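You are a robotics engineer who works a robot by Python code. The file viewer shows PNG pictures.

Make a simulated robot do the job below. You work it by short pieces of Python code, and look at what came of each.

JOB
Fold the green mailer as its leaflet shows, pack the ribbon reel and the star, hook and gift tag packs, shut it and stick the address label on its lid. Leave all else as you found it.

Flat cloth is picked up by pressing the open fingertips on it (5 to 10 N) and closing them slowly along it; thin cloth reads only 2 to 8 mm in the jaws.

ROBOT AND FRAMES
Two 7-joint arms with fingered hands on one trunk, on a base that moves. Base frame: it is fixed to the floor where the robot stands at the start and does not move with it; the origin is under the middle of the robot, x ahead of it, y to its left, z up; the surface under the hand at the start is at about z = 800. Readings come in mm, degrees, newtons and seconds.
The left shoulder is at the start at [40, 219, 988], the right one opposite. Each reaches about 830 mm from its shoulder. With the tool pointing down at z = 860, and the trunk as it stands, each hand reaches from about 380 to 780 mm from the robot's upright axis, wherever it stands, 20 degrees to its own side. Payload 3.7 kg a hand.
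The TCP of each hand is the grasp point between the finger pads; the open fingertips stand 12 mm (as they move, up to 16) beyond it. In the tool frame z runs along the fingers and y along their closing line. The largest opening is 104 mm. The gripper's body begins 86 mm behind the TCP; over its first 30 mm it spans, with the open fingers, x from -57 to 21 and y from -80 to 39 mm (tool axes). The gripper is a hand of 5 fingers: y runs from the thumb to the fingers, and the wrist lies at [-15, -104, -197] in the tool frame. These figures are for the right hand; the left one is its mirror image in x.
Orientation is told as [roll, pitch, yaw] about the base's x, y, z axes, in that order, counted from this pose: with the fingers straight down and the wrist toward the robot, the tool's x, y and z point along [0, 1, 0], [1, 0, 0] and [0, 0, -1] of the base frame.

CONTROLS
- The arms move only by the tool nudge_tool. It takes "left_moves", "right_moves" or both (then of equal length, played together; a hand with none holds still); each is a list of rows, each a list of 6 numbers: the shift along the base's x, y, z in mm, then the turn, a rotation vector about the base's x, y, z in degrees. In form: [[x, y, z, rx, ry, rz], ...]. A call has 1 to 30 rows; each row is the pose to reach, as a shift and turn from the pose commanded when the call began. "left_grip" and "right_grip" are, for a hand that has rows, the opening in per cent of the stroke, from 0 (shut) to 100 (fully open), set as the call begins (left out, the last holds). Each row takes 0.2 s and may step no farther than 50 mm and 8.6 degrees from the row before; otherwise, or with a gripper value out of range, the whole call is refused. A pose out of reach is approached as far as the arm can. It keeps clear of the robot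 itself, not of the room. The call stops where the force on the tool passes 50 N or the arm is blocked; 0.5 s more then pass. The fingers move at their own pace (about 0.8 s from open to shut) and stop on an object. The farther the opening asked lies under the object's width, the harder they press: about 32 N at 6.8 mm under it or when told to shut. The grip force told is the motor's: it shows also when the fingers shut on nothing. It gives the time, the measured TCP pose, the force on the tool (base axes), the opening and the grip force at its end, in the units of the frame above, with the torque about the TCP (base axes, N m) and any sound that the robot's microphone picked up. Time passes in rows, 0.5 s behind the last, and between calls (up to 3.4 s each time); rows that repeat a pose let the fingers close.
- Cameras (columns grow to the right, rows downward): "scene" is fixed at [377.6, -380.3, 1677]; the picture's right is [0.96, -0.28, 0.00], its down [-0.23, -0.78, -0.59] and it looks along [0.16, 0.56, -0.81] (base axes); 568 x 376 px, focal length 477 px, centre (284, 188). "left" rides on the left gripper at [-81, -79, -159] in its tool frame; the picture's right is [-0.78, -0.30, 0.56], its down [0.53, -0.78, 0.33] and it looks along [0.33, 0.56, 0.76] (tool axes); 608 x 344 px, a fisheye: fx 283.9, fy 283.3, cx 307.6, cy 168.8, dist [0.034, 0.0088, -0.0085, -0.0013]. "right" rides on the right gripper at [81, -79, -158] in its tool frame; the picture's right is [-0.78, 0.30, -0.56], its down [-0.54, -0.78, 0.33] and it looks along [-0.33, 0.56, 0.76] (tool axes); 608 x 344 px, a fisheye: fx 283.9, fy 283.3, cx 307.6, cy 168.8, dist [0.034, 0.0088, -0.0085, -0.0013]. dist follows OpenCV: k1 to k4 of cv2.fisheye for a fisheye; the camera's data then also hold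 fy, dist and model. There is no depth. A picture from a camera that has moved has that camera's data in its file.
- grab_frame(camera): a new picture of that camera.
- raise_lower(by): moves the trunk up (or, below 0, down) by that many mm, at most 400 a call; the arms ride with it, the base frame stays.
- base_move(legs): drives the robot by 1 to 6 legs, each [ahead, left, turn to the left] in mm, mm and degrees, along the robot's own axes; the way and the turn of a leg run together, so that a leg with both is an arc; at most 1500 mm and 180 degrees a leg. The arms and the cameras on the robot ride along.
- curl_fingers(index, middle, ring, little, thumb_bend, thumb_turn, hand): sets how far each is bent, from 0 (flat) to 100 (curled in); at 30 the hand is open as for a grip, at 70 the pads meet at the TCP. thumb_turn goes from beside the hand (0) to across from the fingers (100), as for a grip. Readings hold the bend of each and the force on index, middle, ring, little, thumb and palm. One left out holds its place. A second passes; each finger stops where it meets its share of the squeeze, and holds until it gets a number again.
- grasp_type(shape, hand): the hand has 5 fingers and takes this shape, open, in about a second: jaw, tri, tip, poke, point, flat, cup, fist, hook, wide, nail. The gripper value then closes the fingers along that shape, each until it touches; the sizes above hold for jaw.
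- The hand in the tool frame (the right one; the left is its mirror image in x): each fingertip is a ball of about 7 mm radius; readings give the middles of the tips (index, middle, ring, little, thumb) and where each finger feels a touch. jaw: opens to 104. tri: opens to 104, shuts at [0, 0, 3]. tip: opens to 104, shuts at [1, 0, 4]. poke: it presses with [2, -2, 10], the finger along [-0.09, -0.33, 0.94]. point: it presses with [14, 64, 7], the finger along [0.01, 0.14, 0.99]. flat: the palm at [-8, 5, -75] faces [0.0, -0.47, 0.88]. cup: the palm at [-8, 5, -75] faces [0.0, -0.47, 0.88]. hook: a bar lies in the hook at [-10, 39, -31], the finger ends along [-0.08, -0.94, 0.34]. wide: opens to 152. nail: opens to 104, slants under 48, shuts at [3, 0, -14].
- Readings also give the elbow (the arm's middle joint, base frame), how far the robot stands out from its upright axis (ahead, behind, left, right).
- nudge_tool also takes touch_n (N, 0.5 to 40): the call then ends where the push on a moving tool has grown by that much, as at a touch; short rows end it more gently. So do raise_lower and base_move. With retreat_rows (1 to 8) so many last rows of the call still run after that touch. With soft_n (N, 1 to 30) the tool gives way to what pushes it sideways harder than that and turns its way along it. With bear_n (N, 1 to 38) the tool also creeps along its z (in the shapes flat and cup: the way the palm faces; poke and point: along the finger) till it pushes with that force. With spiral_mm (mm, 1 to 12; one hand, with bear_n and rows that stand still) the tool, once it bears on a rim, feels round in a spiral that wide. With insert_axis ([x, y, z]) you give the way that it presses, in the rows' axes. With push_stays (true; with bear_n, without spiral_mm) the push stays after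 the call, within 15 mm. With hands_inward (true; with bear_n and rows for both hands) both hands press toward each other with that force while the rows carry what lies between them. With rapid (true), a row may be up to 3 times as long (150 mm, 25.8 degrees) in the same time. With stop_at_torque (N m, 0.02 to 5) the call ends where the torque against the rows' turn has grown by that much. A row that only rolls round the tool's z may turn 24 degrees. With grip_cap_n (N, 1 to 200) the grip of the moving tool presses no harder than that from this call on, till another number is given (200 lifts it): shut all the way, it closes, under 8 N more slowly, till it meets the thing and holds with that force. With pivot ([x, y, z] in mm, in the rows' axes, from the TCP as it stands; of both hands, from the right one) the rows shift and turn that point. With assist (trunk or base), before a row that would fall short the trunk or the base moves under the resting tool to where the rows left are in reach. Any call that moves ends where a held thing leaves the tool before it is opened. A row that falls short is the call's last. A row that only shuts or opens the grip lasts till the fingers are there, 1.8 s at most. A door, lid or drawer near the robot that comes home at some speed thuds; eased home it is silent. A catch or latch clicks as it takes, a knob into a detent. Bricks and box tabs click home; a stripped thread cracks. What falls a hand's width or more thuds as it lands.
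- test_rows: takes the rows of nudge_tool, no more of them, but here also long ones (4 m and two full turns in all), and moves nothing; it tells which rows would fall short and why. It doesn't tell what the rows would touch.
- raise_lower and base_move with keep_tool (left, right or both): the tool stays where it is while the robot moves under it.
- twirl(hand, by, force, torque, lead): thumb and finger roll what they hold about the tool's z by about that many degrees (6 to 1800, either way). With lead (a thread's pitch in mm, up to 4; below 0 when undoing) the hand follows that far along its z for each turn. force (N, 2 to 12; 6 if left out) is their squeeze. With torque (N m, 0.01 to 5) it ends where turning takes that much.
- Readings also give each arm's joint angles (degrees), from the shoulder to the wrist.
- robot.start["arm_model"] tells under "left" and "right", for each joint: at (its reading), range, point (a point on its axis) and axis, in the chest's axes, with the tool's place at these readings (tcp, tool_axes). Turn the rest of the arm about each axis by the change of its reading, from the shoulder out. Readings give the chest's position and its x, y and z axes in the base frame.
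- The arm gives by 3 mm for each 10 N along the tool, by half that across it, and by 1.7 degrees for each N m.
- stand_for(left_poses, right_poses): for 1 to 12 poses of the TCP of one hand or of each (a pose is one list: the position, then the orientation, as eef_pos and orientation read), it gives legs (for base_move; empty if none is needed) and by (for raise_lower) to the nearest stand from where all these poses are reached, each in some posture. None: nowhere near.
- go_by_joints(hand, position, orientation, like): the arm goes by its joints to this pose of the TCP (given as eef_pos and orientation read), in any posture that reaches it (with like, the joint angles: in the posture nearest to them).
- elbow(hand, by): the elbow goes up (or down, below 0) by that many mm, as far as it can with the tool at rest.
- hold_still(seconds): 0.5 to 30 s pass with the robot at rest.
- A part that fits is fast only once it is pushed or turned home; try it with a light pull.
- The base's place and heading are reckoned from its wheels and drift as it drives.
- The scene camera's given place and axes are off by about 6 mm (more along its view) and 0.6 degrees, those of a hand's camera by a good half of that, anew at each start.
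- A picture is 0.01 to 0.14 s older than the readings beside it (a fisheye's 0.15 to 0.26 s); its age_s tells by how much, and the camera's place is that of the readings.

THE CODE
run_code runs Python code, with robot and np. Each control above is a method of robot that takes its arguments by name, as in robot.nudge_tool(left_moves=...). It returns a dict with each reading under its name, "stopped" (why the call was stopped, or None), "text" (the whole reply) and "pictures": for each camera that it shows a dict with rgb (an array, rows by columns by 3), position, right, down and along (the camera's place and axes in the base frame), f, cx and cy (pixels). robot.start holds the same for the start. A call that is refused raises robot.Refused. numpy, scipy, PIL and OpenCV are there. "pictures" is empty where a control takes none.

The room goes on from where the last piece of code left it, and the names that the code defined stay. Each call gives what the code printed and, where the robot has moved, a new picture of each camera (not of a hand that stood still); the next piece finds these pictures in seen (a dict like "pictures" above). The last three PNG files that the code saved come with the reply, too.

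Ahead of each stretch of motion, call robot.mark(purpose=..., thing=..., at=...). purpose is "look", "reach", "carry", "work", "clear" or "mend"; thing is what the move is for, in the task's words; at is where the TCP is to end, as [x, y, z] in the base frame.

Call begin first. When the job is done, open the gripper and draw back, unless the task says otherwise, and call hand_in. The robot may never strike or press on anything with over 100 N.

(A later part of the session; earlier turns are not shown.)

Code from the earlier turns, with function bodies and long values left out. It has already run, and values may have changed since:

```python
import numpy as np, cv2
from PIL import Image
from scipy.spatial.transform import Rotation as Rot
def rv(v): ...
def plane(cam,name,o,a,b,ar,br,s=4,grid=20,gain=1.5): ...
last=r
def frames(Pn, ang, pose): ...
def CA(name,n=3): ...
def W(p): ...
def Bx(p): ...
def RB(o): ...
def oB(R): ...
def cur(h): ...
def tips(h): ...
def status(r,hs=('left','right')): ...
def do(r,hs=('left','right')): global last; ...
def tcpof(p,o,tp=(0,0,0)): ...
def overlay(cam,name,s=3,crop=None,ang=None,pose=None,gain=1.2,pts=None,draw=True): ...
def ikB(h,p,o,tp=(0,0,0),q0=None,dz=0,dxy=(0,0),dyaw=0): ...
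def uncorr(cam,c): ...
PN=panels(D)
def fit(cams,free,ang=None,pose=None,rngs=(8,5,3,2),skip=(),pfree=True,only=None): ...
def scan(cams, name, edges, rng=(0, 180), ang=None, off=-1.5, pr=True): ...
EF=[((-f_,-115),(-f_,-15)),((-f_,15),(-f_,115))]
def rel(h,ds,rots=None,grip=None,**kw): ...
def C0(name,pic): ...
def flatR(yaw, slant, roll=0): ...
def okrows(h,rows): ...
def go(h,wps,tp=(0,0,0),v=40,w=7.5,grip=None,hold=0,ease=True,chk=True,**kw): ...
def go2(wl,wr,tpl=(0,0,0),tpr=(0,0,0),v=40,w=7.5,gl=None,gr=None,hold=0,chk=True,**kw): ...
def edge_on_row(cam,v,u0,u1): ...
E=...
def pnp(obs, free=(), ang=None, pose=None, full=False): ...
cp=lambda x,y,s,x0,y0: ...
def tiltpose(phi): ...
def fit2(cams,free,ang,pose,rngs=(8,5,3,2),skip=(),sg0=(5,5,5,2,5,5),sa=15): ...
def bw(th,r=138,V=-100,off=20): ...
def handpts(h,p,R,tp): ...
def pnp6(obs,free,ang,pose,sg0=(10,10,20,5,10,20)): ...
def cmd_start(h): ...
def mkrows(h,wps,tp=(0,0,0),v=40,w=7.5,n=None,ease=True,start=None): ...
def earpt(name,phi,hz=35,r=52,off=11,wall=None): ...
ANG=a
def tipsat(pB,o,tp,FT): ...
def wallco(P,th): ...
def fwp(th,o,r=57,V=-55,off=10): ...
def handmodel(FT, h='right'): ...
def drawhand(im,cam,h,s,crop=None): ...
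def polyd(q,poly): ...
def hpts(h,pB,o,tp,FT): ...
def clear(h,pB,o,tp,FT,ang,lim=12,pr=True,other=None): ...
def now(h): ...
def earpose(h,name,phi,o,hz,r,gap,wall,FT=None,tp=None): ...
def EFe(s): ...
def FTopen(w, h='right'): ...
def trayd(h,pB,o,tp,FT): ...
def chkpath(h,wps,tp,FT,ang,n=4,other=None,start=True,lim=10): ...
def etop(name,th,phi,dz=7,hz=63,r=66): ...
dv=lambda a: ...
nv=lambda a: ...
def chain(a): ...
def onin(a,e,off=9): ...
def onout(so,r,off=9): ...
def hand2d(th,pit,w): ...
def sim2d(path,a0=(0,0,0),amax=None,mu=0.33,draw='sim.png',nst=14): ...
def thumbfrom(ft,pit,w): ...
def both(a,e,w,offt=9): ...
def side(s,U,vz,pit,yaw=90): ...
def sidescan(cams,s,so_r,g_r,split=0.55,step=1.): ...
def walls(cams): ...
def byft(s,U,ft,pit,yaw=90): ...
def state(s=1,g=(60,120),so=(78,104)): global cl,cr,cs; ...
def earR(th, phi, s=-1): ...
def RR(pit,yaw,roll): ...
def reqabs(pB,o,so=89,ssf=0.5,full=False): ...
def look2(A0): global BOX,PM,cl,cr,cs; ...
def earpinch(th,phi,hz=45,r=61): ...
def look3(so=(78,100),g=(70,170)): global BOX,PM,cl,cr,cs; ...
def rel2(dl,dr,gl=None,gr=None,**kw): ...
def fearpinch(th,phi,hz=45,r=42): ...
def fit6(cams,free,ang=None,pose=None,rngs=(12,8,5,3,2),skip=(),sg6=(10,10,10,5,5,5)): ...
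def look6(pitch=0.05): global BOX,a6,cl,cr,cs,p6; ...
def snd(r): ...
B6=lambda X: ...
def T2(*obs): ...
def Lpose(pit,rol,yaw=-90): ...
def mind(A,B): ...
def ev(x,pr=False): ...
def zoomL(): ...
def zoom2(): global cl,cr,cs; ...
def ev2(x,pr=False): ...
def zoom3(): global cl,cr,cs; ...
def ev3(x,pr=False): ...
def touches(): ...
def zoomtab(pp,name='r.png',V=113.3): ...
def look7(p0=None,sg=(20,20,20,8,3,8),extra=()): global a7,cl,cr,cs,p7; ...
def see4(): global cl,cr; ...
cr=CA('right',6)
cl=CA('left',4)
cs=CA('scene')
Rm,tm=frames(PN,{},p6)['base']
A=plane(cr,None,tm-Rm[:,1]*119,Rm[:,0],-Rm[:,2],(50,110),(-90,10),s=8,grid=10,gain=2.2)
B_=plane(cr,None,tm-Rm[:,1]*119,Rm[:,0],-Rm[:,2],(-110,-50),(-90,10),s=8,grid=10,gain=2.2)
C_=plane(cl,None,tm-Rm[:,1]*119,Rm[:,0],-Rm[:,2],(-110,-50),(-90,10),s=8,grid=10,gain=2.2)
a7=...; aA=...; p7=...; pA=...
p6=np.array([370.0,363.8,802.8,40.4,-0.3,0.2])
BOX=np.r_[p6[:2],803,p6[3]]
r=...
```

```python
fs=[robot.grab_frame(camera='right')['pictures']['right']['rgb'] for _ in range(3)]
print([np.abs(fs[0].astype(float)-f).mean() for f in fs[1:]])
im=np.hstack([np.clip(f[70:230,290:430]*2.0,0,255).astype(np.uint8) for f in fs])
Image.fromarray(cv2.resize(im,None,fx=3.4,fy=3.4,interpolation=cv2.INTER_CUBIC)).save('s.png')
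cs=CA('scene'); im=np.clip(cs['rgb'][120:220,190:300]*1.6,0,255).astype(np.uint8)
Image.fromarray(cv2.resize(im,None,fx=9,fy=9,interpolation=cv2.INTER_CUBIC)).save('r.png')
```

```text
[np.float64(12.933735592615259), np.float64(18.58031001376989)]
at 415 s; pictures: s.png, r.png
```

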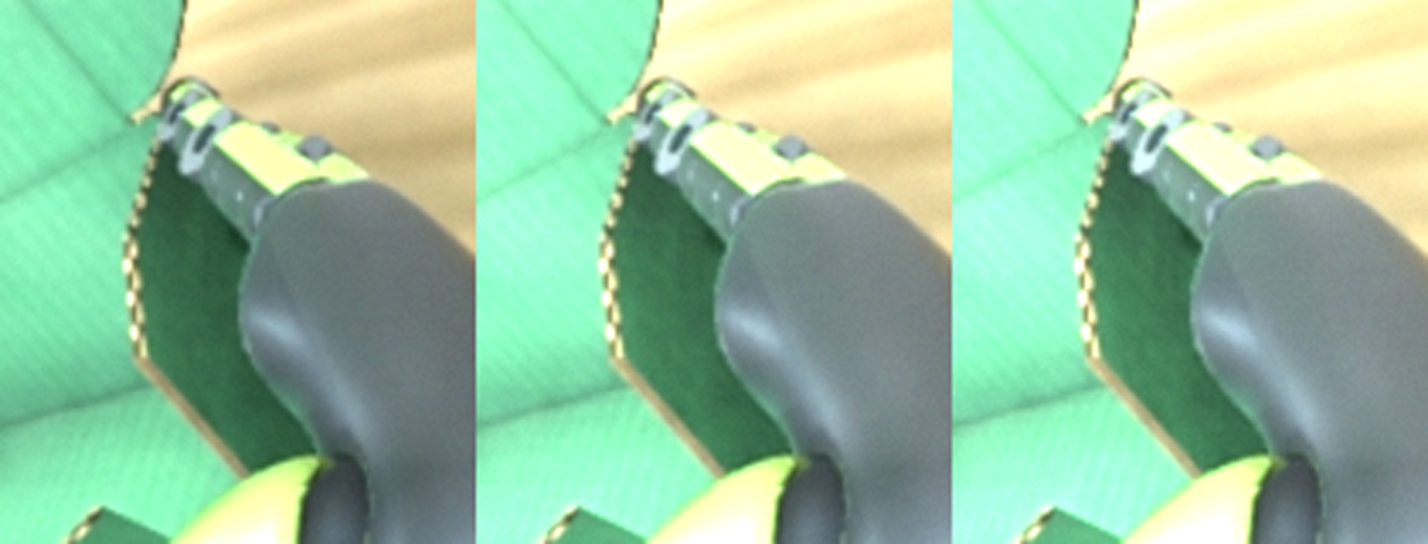

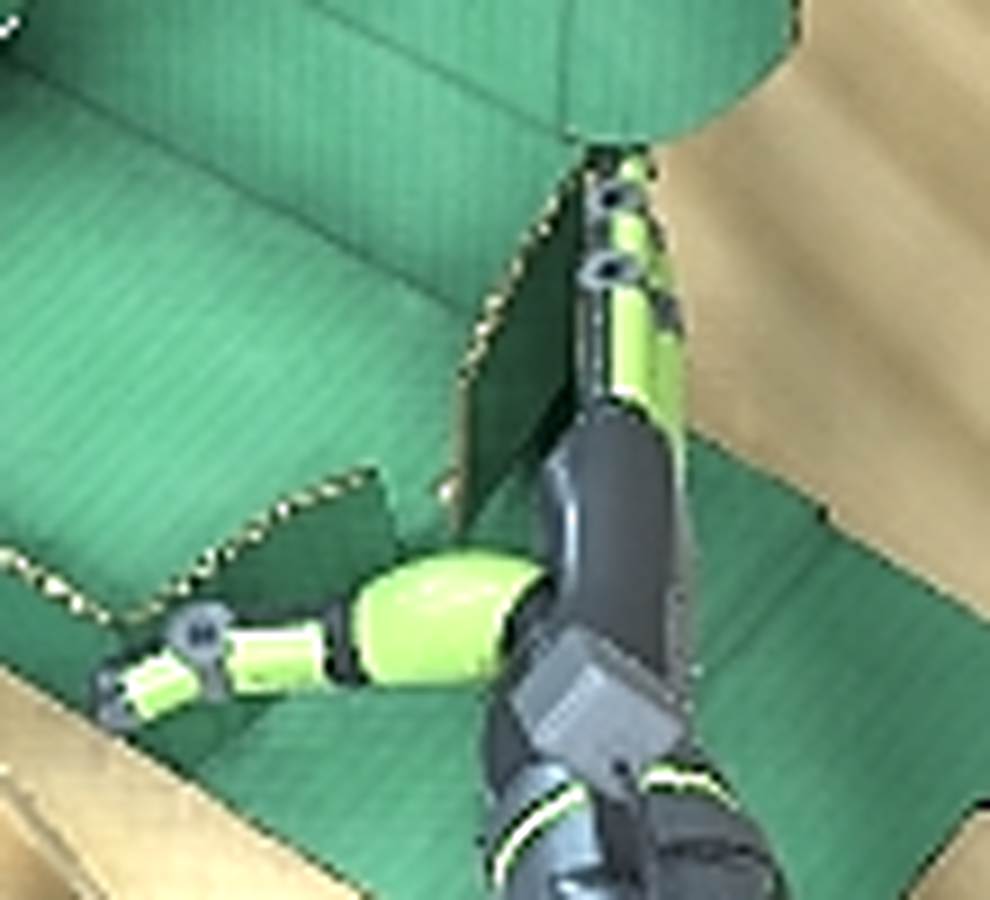

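```python
robot.mark(purpose='work',thing="front and back walls of the green mailer (hold them upright)",at=cur('right')[0].round().tolist())
r=do(robot.curl_fingers(middle=14,hand='right'))
snd(r); touches(); print(np.array(last['right_fingertips'])); print(tips('right').round(1)); print(last['right_bend'])
ANG.update(soL=90,ssL=45,siL=62,back=88)
look7(p7,sg=(10,10,0.5,5,0.15,0.15))
BOXs=BOX.copy(); BOX=p7.copy(); r_=scan([cl,cr,cs],'front',EF,(76,100)); BOX=BOXs
```

```text
t 416.2 stopped: None | chest z 1199.6 base [-106.8, 198.4, 21.8]
  left tcpB [-26.8 104.1  80. ] oB [  0.3 -21.1 -92.7] FB [-0.1  8.2  3.4] w 22.9 ff [0.0, 0.0, 0.0, 0.0, 9.2, 0.0] q [ 49  49 -68 104  97 -35 -42] elb [-122.  542.  259.]
  right tcpB [  -6.7 -110.5   57.7] oB [81.7 -0.3 -1.7] FB [ 2.7 -8.6  1.1] w 167.1 ff [0.0, 8.2, 0.1, 0.0, 4.6, 0.1] q [ 35  30 -40  51 138 -63 -22] elb [-383. -231.  175.]
  >> left_mean force [-5.25, 6.05, 2.37]
  >> left_touch [None, None, None, None, [-0.8, -16.1, 5.8]]
  >> right_mean force [6.09, -5.46, 0.39]
  >> right_touch [None, [-10.1, 87.0, -7.6], None, None, [-1.1, -76.0, -13.1]]
SOUND: [] []
left touch [None, None, None, None, [-27.0, 117.1, 68.8]]
right touch [None, [80.0, -122.1, 49.3], None, None, [-83.1, -121.4, 58.1]]
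[[ 12.7  97.2 -26.5]
 [-10.8  92.2  -7.1]
 [-32.6  98.2 -24. ]
 [-53.6  75.9 -36.6]
 [ -1.3 -84.1 -14.5]]
[[  89.6 -137.8   74.6]
 [  85.2 -121.8   48.5]
 [  90.7 -141.9   29.4]
 [  68.1 -156.7   10.3]
 [ -91.2 -122.5   58.1]]
[0.0, 10.0, 0.0, 0.0, 0.0, 100.0]
n [22, 60, 90] med 0.2 [372.3 357.5 803.1  39.3   1.   -0.2] {'back': 88.0}
front [(87.5, 0.218), (86.0, 0.112), (85.5, 0.16)]
at 416 s; pictures: scene, right, s.png, l.png, r.png
```

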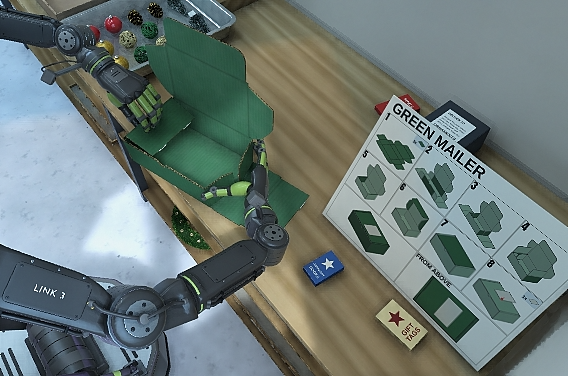

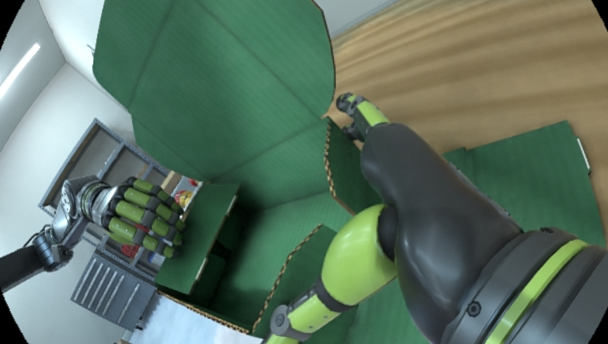

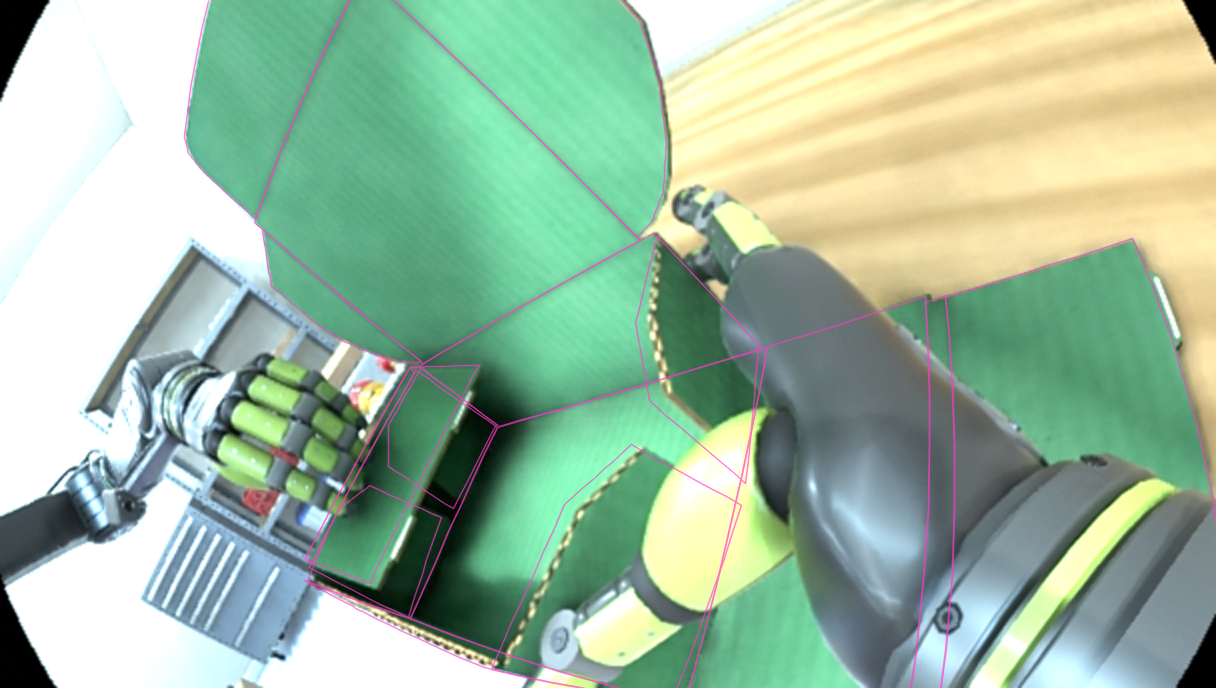

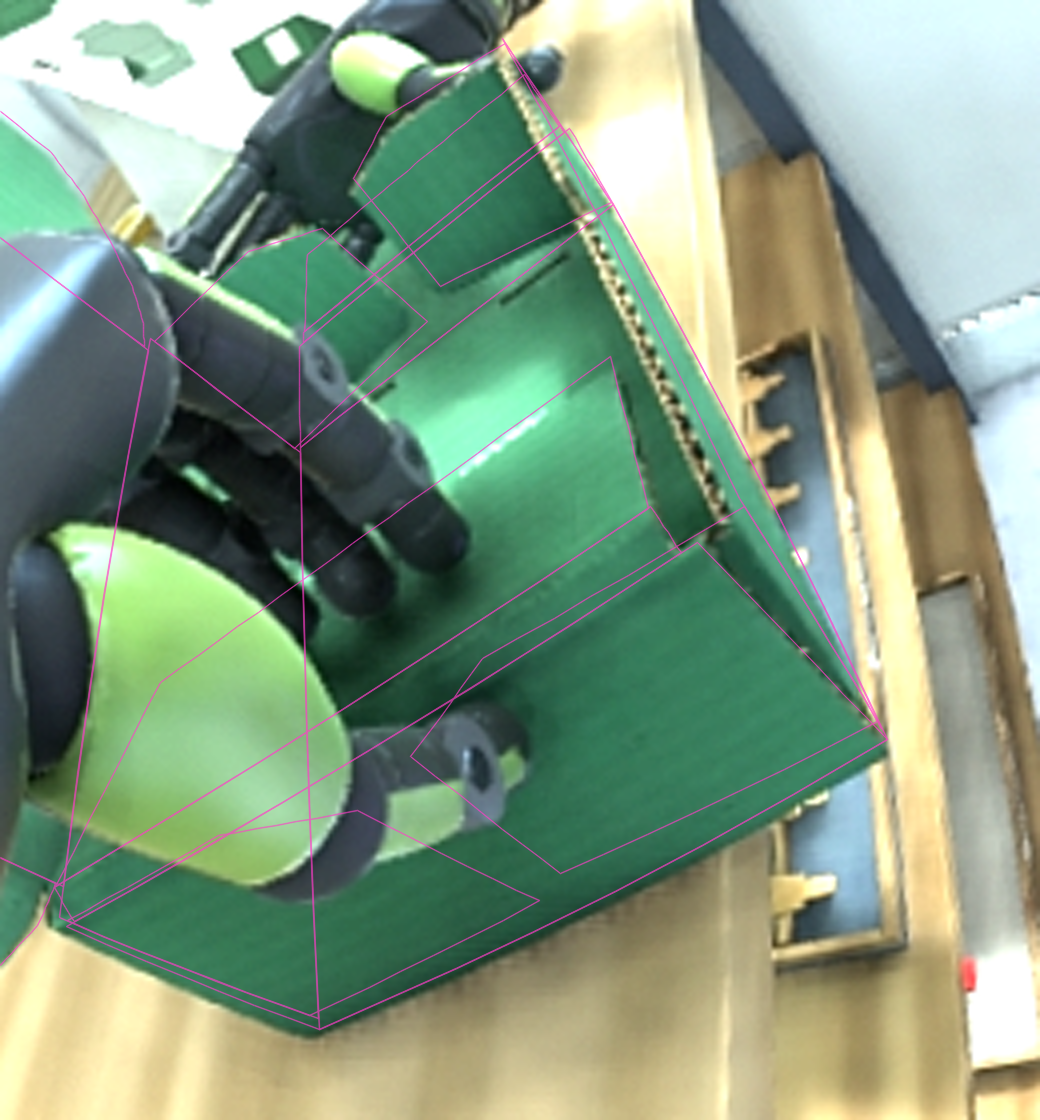

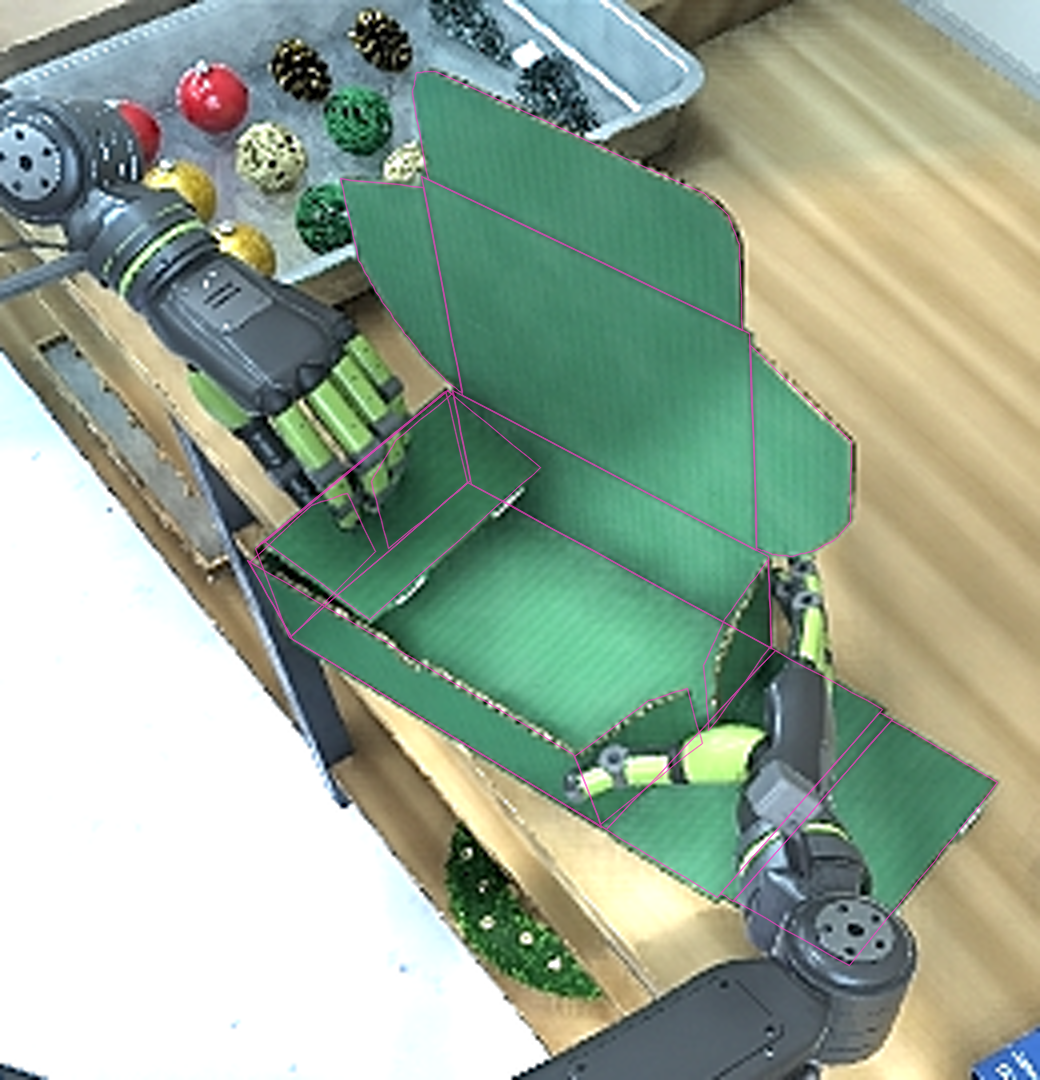

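```python
p6=p7.copy(); BOX=np.r_[p6[:2],803,p6[3]]; ANG.update(front=87,back=88)
status(last); touches(); print(tips('left').round(1)); print(Bx(E).round()[[4,5,6]])
FP=np.array([(-6,11,4),(11,11,4),(27.5,11,0),(42.5,8,-12),(0,-12.5,3.)])
FL=np.array(last['left_fingertips']); print(FL)
for o in ([12,-15,-90],[12,-21,-90],[10,-18,-90],[10,-10,-90]):
    print(o,tipsat([-22,129,56],o,FP[4],FP).round(1).tolist(),ikB('left',[-22,129,56],o,FP[4]))
    print('   open',tipsat([-22,129,52],o,FL[4],FL).round(1).tolist())
```

```text
t 416.2 stopped: None | chest z 1199.6 base [-106.8, 198.4, 21.8]
  left tcpB [-26.6 109.9  80. ] oB [  0.3 -21.1 -91.6] FB [-0.3  8.2  3.4] w 22.9 ff [0.0, 0.0, 0.0, 0.0, 9.2, 0.0] q [ 49  49 -68 104  97 -35 -42] elb [-131.  546.  259.]
  right tcpB [  -2.3 -104.3   57.7] oB [81.7 -0.3 -0.6] FB [ 2.8 -8.5  1.1] w 167.1 ff [0.0, 8.2, 0.1, 0.0, 4.6, 0.1] q [ 35  30 -40  51 138 -63 -22] elb [-376. -232.  175.]
  >> left_mean force [-5.25, 6.05, 2.37]
  >> left_touch [None, None, None, None, [-0.8, -16.1, 5.8]]
  >> right_mean force [6.09, -5.46, 0.39]
  >> right_touch [None, [-10.1, 87.0, -7.6], None, None, [-1.1, -76.0, -13.1]]
left touch [None, None, None, None, [-27.1, 122.8, 68.8]]
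right touch [None, [84.7, -114.1, 49.3], None, None, [-78.4, -116.7, 58.1]]
[[-32.8  90.9  82.9]
 [-15.3  90.6  83. ]
 [ -0.1  91.6  86.9]
 [ 15.8  92.8  99.2]
 [-27.5 128.3  70.3]]
[[-53.  67.  -3.]
 [-44.  98.  -3.]
 [-47.  94.  -3.]]
[[ -5.7  18.9   4.2]
 [ 11.8  18.7   4.1]
 [ 27.   18.8   0. ]
 [ 43.   21.7 -12. ]
 [ -1.4 -20.7   2.4]]
[12, -15, -90] [[-27.7, 105.7, 59.9], [-11.0, 106.6, 63.3], [4.3, 108.5, 70.4], [16.5, 115.3, 84.0], [-22.0, 129.0, 56.0]] q [ 43  49 -65 112  64 -36 -22] err 0.0 elbow [-147.  545.  240.] wrist [-49. 269. 224.]
   open [[-25.8, 90.1, 59.7], [-8.7, 91.2, 63.2], [5.3, 93.0, 70.2], [18.4, 94.1, 85.5], [-22.0, 129.0, 52.0]]
[12, -21, -90] [[-27.7, 106.3, 62.3], [-11.0, 107.5, 65.6], [4.3, 110.2, 72.5], [16.5, 118.3, 85.3], [-22.0, 129.0, 56.0]] q [ 40  51 -65 111  71 -28 -29] err 0.0 elbow [-157.  557.  241.] wrist [-49. 286. 209.]
   open [[-25.8, 91.1, 63.7], [-8.7, 92.6, 67.1], [5.3, 95.1, 73.9], [18.4, 97.8, 89.0], [-22.0, 129.0, 52.0]]
[10, -18, -90] [[-27.7, 106.0, 61.3], [-11.0, 106.9, 64.1], [4.6, 109.0, 70.6], [17.2, 116.3, 83.4], [-22.0, 129.0, 56.0]] q [ 44  50 -67 110  72 -32 -27] err 0.0 elbow [-147.  551.  246.] wrist [-42. 278. 218.]
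   open [[-25.9, 90.6, 61.8], [-8.7, 91.7, 64.8], [5.6, 93.7, 71.1], [19.2, 95.4, 85.9], [-22.0, 129.0, 52.0]]
[10, -10, -90] [[-27.7, 105.5, 58.1], [-11.0, 106.0, 61.0], [4.6, 107.2, 67.7], [17.2, 112.7, 81.4], [-22.0, 129.0, 56.0]] q [ 47  47 -68 110  65 -42 -19] err 0.0 elbow [-133.  533.  248.] wrist [-42. 254. 237.]
   open [[-25.9, 89.6, 56.4], [-8.7, 90.3, 59.5], [5.6, 91.4, 66.0], [19.2, 91.0, 80.9], [-22.0, 129.0, 52.0]]
at 416 s; pictures: none, as the robot has not moved
```

```python
def relrows(h,wps,tp):
    # wps: [(shift of tool point tp in B, orientation in B or None)], relative to the commanded pose
    p,R=cur(h); Rb=rv([0,0,BOX[3]]); rows=[]; tp=np.array(tp,float)
    for d,o in wps:
        R1=R if o is None else RB(o)
        rows.append(np.r_[Rb@np.array(d,float)-(R1@tp-R@tp),Rot.from_matrix(R1@R.T).as_rotvec(degrees=True)].round(2).tolist())
    return rows
def relp(h,wps,tp,grip=None,**kw):
    a={h+'_moves':relrows(h,wps,tp)}
    if grip is not None: a[h+'_grip']=grip
    return do(robot.nudge_tool(**a,**kw))
robot.mark(purpose='work',thing="left inner wall of the green mailer",at=tcpof([-24,129,58],[12,-15,-90],FL[4]))
o0=np.array(oB(cur('left')[1])); o1=np.array([12,-15,-90.])
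wp=[(np.array([3,4.5,-15])*t,o0+(o1-o0)*t) for t in (0.12,0.34,0.56,0.78,0.94,1,1,1)]
r=relp('left',wp,FL[4]); snd(r); touches(); print(tips('left').round(1)); print(last['right_bend'])
def look8(so=(86,96),g=(110,182)):
    look7(p6,sg=(10,10,0.5,5,0.15,0.15))
    global BOX
    BOXs=BOX.copy(); BOX=p7.copy(); r_=scan([cl,cr,cs],'front',EF,(76,100)); BOX=BOXs; ANG['front']=max(r_[:2],key=lambda x:x[1])[0]
look8()
```

```text
t 418.4 stopped: None | chest z 1200.5 base [-106.8, 198.4, 21.8]
  left tcpB [-24.3 113.7  63.4] oB [ 11.9 -15.1 -90.1] FB [0.2 3.7 3.9] w 23.3 ff [1.2, 0.0, 0.1, 0.0, 4.7, 0.0] q [ 49  50 -72 112  62 -32 -16] elb [-136.  544.  260.]
  right tcpB [  -4.4 -102.    57.4] oB [81.8 -0.2 -0.3] FB [ 1.3 -4.9  0. ] w 165.8 ff [0.0, 5.6, 0.0, 0.0, 3.2, 0.0] q [ 35  30 -40  51 138 -63 -22] elb [-377. -234.  175.]
  >> left_mean force [-3.48, 3.19, 4.38]
  >> left_touch [[-7.0, 14.6, 7.0], None, None, None, [0.0, -13.5, 3.7]]
  >> right_mean force [5.36, -3.27, 1.01]
  >> right_touch [None, [-11.4, 74.9, -12.7], None, None, [-0.8, -77.6, -12.0]]
  >> left joints allow a turn about the tool's z of [240.0, -140.0]
SOUND: [] []
left touch [[-29.7, 97.5, 59.2], None, None, None, [-23.5, 125.8, 56.4]]
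right touch [None, [70.5, -116.5, 48.2], None, None, [-82.0, -113.6, 58.0]]
[[-30.4  93.   61.9]
 [-11.9  95.2  66.7]
 [  2.1  97.   73.7]
 [ 15.3  98.1  89. ]
 [-22.4 132.4  55.5]]
[0.0, 17.0, 0.0, 0.0, 0.0, 100.0]
n [41, 67, 87] med 0.22 [368.3 355.4 802.4  37.5   0.9  -0.2] {'back': 92.5}
front [(92.0, 0.24), (92.0, 0.113), (91.5, 0.161)]
at 418 s; pictures: scene, left, s.png, l.png, r.png
```

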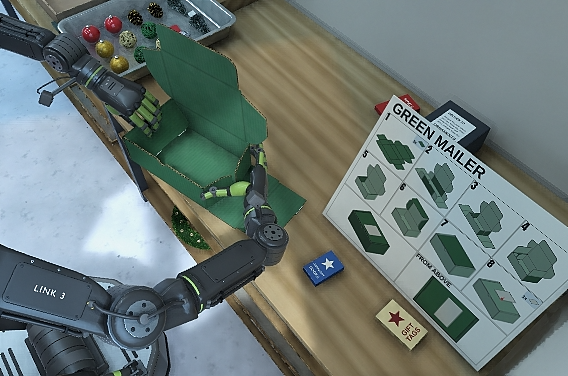

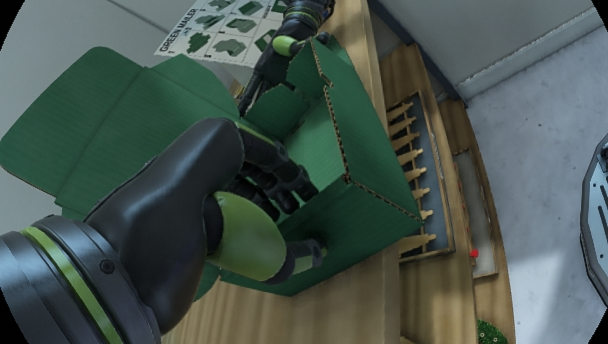

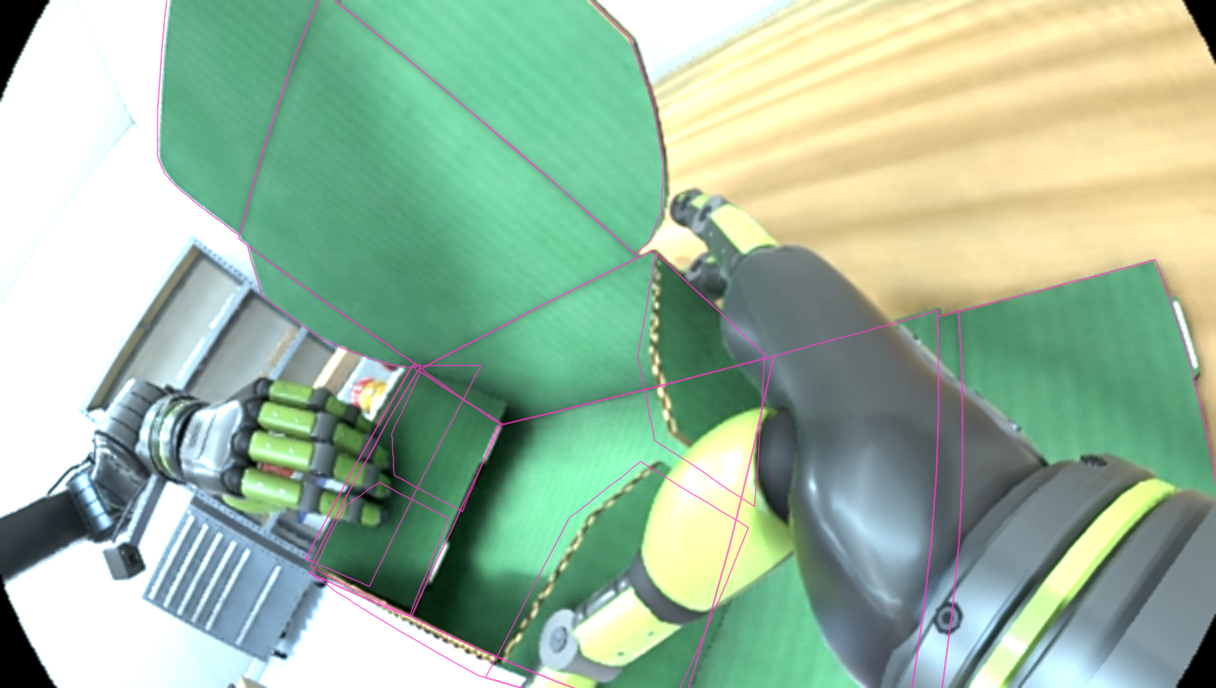

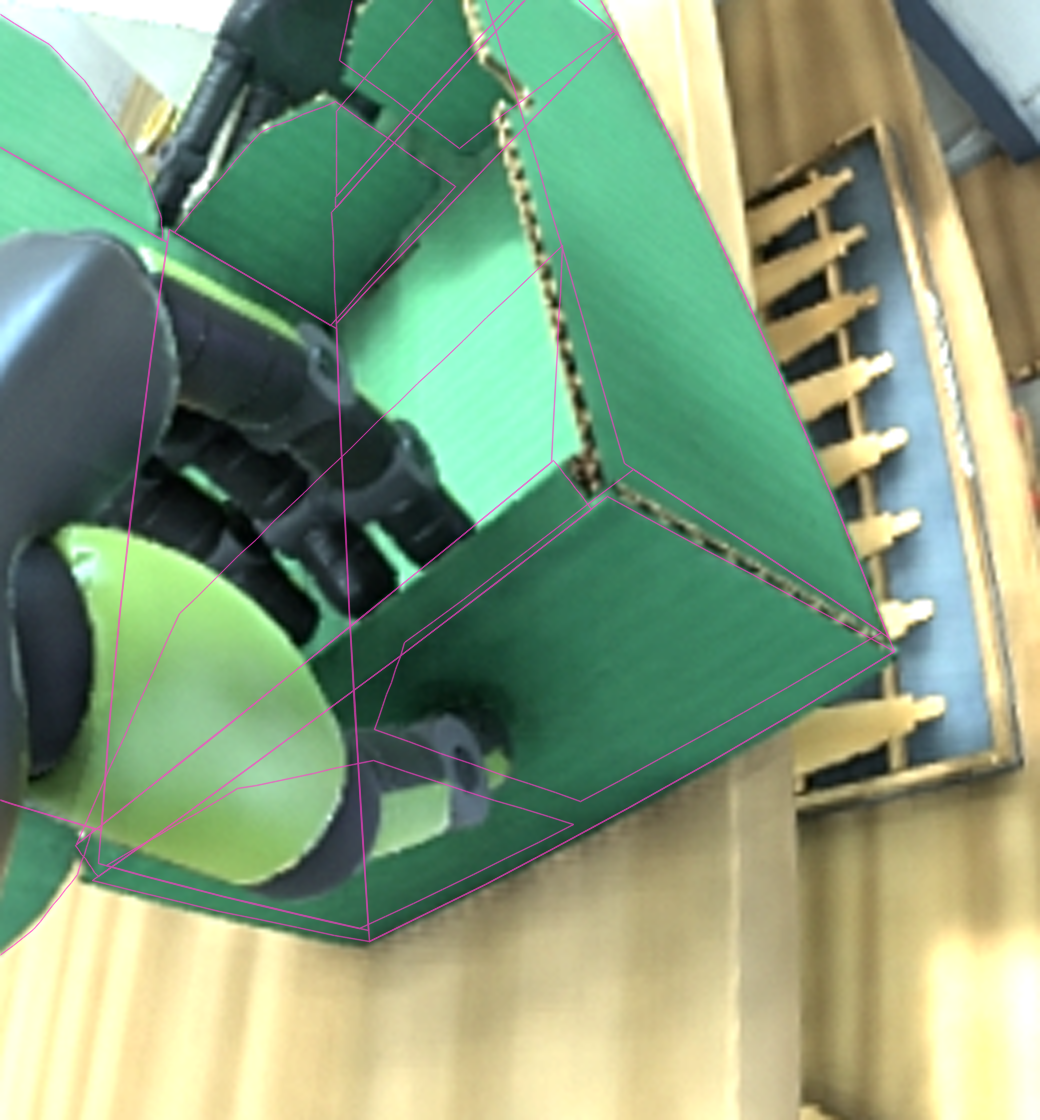

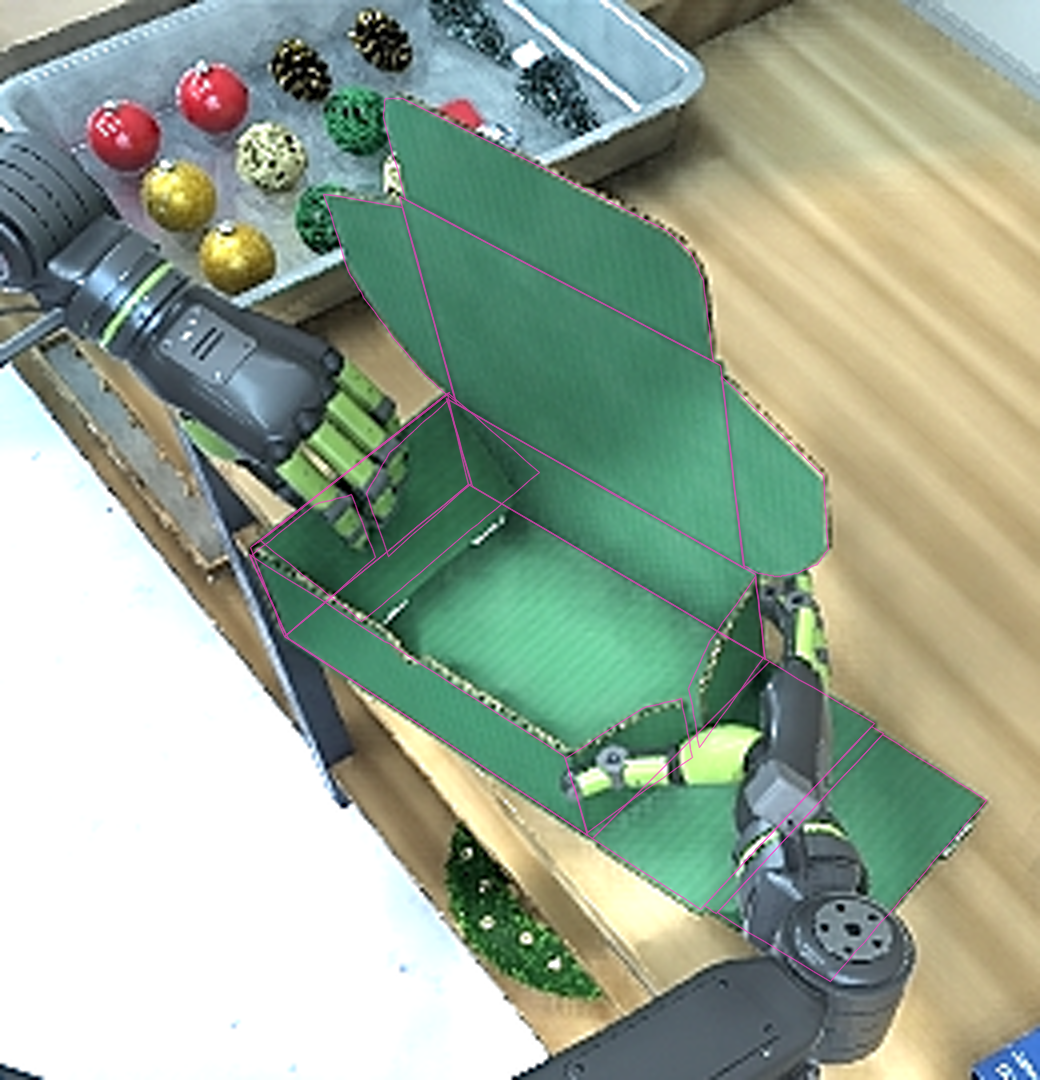

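```python
p6=p7.copy(); BOX=np.r_[p6[:2],803,p6[3]]
r=rel('left',[(0,2,2),(0,4,4),(0,5,4.5),(0,5,4.5),(0,5,4.5),(0,5,4.5),(0,5,4.5)],grip=0,grip_cap_n=12)
snd(r); status(last,('right',)); touches(); print(tips('left').round(1)); print(last['left_fingertips'],last['left_bend'],last['right_bend'])
ANG.update(soL=90,ssL=68,siL=110)
look8()
```

```text
t 420.3 stopped: None | chest z 1200.5 base [-106.8, 198.4, 21.8]
  left tcpB [-23.4 118.1  65.7] oB [ 12.  -15.1 -88.4] FB [-1.1  6.1 -0.1] w 17.9 ff [1.4, 0.3, 2.3, 0.0, 9.8, 0.0] q [ 49  51 -72 113  63 -32 -17] elb [-148.  548.  260.]
  >> left_mean force [-3.76, 3.64, -0.33]
  >> left_touch [[-5.3, 8.0, 2.6], [10.9, 5.8, 2.2], [27.2, 5.8, -0.4], None, [0.1, -10.0, 3.1]]
  >> right_mean force [3.53, -3.59, 0.47]
  >> right_touch [None, [-10.7, 73.0, -11.6], None, None, [-0.2, -79.7, -9.2]]
  >> left joints allow a turn about the tool's z of [240.0, -140.0]
SOUND: [] []
t 420.3 stopped: None | chest z 1200.5 base [-106.8, 198.4, 21.8]
  right tcpB [   3.2 -100.8   57.2] oB [81.8  0.   1.9] FB [ 1.  -5.8  1.8] w 165.5 ff [0.0, 3.2, 0.1, 0.0, 3.2, 0.1] q [ 35  30 -40  50 138 -63 -22] elb [-362. -245.  178.]
  >> left_mean force [-3.76, 3.64, -0.33]
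  >> left_touch [[-5.3, 8.0, 2.6], [10.9, 5.8, 2.2], [27.2, 5.8, -0.4], None, [0.1, -10.0, 3.1]]
  >> right_mean force [3.53, -3.59, 0.47]
  >> right_touch [None, [-10.7, 73.0, -11.6], None, None, [-0.2, -79.7, -9.2]]
  >> left joints allow a turn about the tool's z of [240.0, -140.0]
left touch [[-27.8, 109.3, 64.3], [-12.1, 112.9, 67.3], [3.2, 114.8, 73.0], None, [-22.9, 127.0, 60.2]]
right touch [None, [76.6, -111.4, 48.3], None, None, [-76.1, -112.6, 58.3]]
[[-28.5 106.4  65.4]
 [-10.8 105.4  67.9]
 [  2.8 109.2  73.4]
 [ 15.8 110.8  89.6]
 [-23.4 131.8  60.2]]
[[-6.0, 11.1, 2.1], [11.7, 13.2, 3.8], [26.4, 11.3, 0.6], [42.4, 14.3, -12.3], [0.0, -14.6, 1.8]] [69.0, 67.0, 67.0, 67.0, 62.0, 100.0] [0.0, 18.0, 0.0, 0.0, 0.0, 100.0]
n [44, 66, 87] med 0.23 [365.  356.9 804.4  36.9   0.9   0.4] {'back': 92.6}
front [(91.5, 0.232), (91.5, 0.121), (90.5, 0.163)]
at 420 s; pictures: scene, left, s.png, l.png, r.png
```

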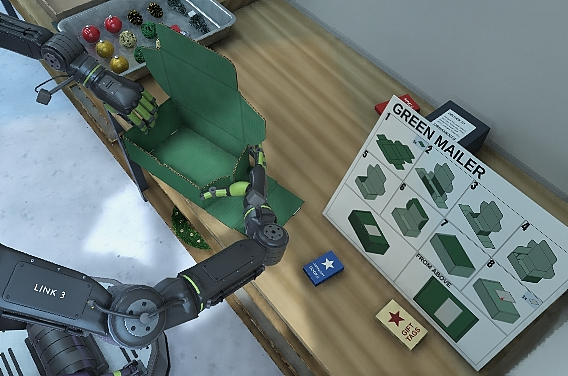

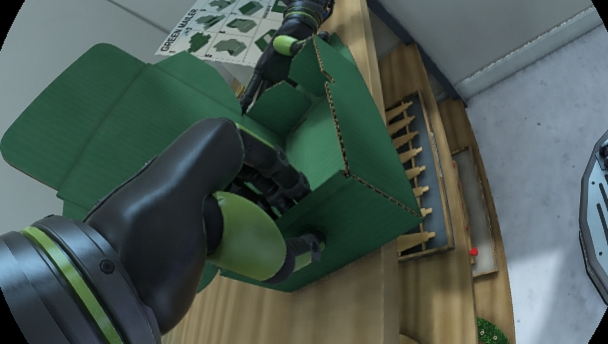

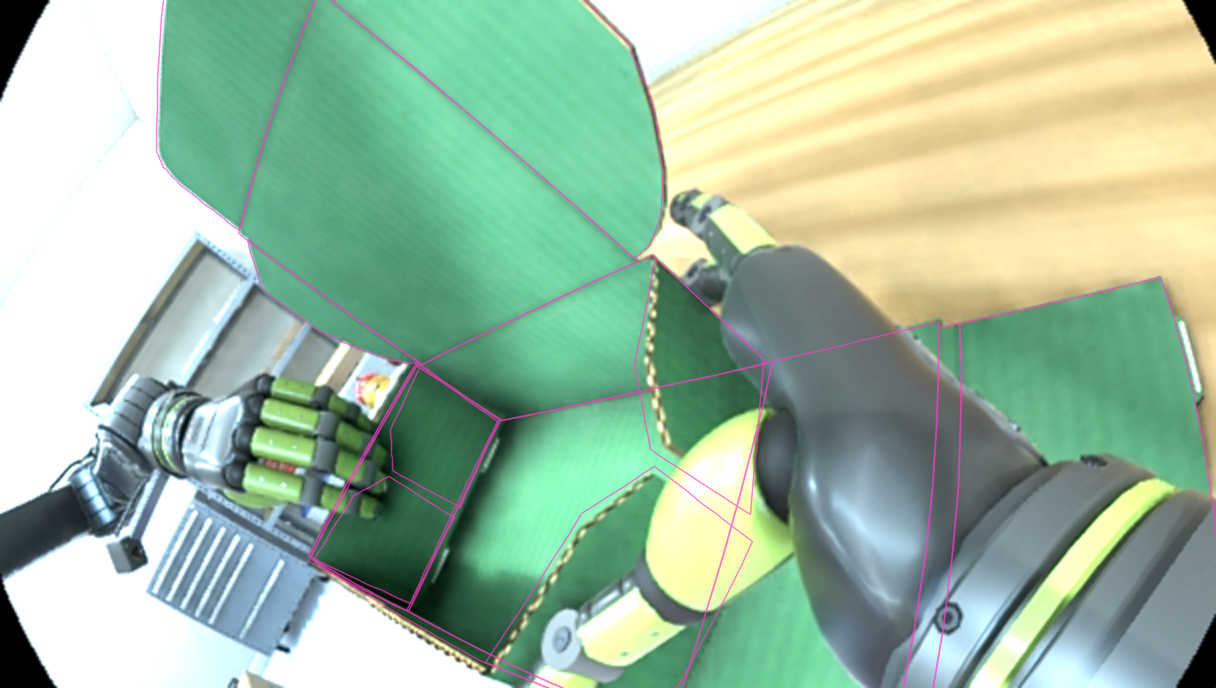

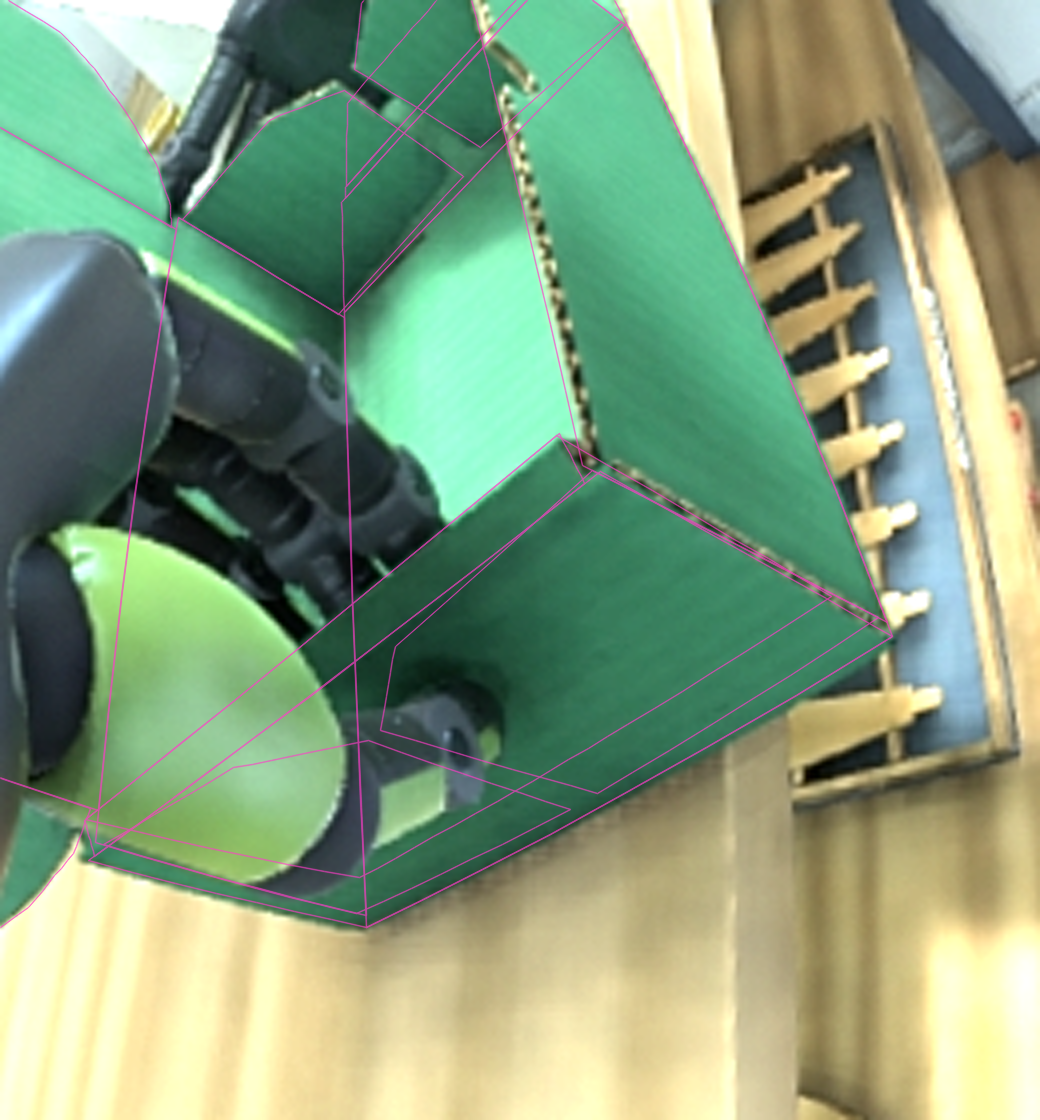

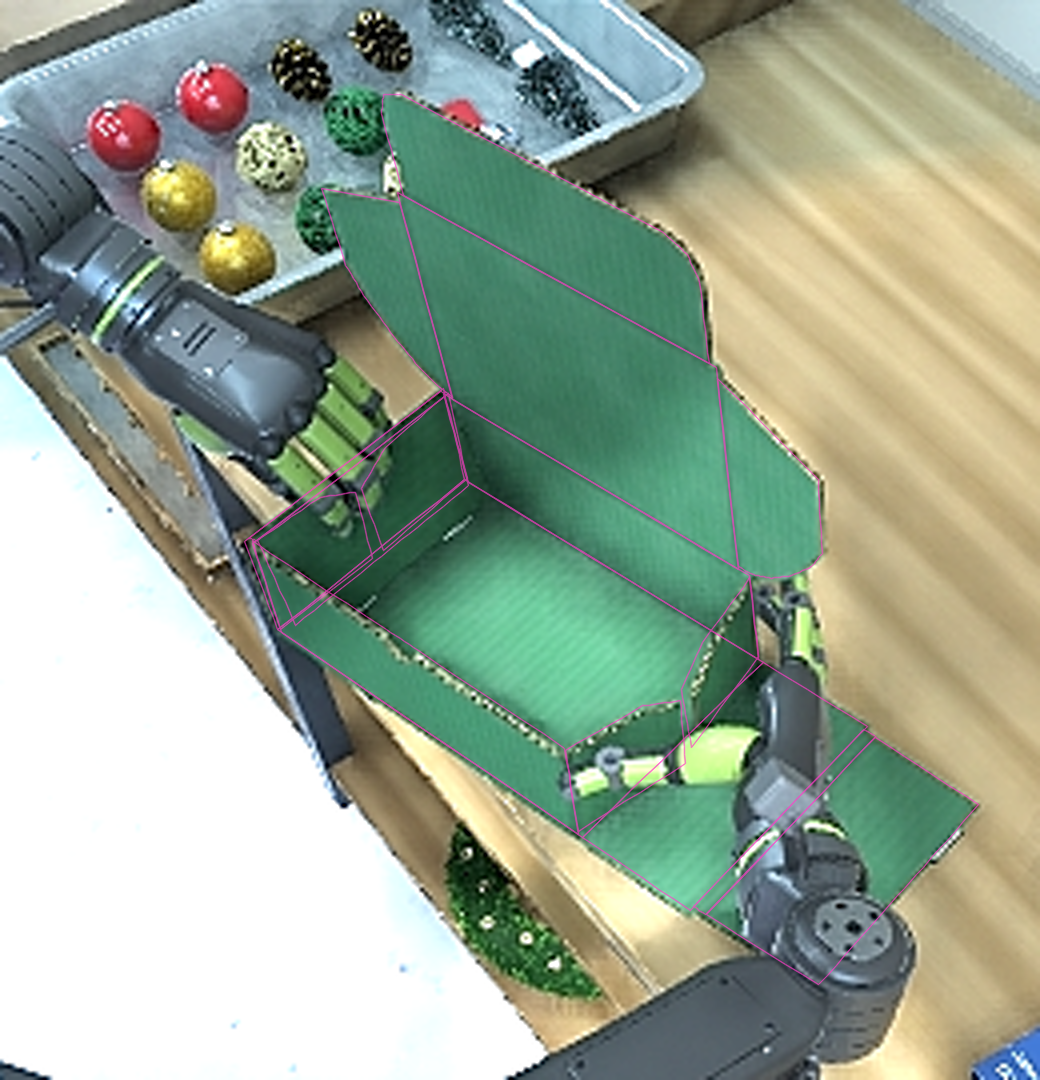

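```python
p6=p7.copy(); BOX=np.r_[p6[:2],803,p6[3]]
r=rel('left',[(0,1,-1),(0,2,-2),(0,3,-3),(0,3,-3),(0,3,-3),(0,3,-3),(0,3,-3)],grip=0,grip_cap_n=22)
snd(r); status(last,('right',)); touches(); print(tips('left').round(1)); print(last['left_fingertips'],last['left_bend'],last['right_bend'])
look8()
def zoom2t(pp,name='r.png'):
    Rm,tm=frames(PN,{},pp)['base']
    A=plane(cr,None,tm,Rm[:,0],-Rm[:,1],(-75,75),(-130,-90),s=8,grid=10,gain=4)
    B_=plane(cr,None,tm+Rm[:,1]*113,Rm[:,0],-Rm[:,2],(-75,75),(-105,-55),s=8,grid=10,gain=2.5)
    Image.fromarray(np.vstack([B_,A])).save(name)
cr=CA('right',10); zoom2t(p7)
```

```text
t 422.3 stopped: None | chest z 1200.5 base [-106.8, 198.4, 21.8]
  left tcpB [-22.7 116.3  61.8] oB [ 11.9 -15.  -88. ] FB [-0.4  4.6 -1.2] w 11.3 ff [3.7, 2.0, 5.9, 1.2, 17.9, 0.0] q [ 49  51 -73 112  64 -32 -18] elb [-153.  542.  262.]
  >> left_mean force [-3.86, 2.86, -0.92]
  >> left_touch [[-6.9, 2.9, 0.7], [11.1, 4.2, 1.2], [27.7, 6.1, -0.7], [41.8, 6.6, -8.8], [0.1, -6.9, 3.8]]
  >> right_mean force [3.82, -3.24, 0.67]
  >> right_touch [None, [-11.1, 72.6, -12.0], None, None, [-0.6, -80.5, -9.6]]
  >> left joints allow a turn about the tool's z of [240.0, -140.0]
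SOUND: [] []
t 422.3 stopped: None | chest z 1200.5 base [-106.8, 198.4, 21.8]
  right tcpB [   6.1 -103.9   57.3] oB [81.9 -0.1  2.7] FB [ 1.1 -6.1  0.1] w 165.6 ff [0.1, 3.3, 0.1, 0.0, 3.3, 0.0] q [ 35  30 -40  50 138 -63 -22] elb [-361. -249.  178.]
  >> left_mean force [-3.86, 2.86, -0.92]
  >> left_touch [[-6.9, 2.9, 0.7], [11.1, 4.2, 1.2], [27.7, 6.1, -0.7], [41.8, 6.6, -8.8], [0.1, -6.9, 3.8]]
  >> right_mean force [3.82, -3.24, 0.67]
  >> right_touch [None, [-11.1, 72.6, -12.0], None, None, [-0.6, -80.5, -9.6]]
  >> left joints allow a turn about the tool's z of [240.0, -140.0]
left touch [[-29.1, 112.8, 60.5], [-11.4, 113.0, 64.0], [4.4, 113.0, 69.6], [16.5, 115.8, 80.2], [-22.0, 122.1, 56.4]]
right touch [None, [79.3, -113.9, 48.1], None, None, [-73.9, -117.3, 57.9]]
[[-27.8 108.   60.9]
 [-11.4 108.3  64.6]
 [  5.6 109.2  70. ]
 [ 17.1 112.5  84.1]
 [-22.2 126.5  58.1]]
[[-5.9, 7.6, 1.8], [10.8, 8.9, 1.8], [28.6, 10.0, 0.1], [42.9, 10.8, -11.6], [0.6, -10.8, 1.1]] [71.0, 70.0, 68.0, 69.0, 64.0, 100.0] [0.0, 18.0, 0.0, 0.0, 0.0, 100.0]
n [40, 79, 93] med 0.2 [365.  355.7 803.8  37.    0.9  -0. ] {'back': 92.2}
front [(91.0, 0.223), (92.0, 0.121), (91.0, 0.161)]
at 422 s; pictures: scene, left, s.png, l.png, r.png
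```

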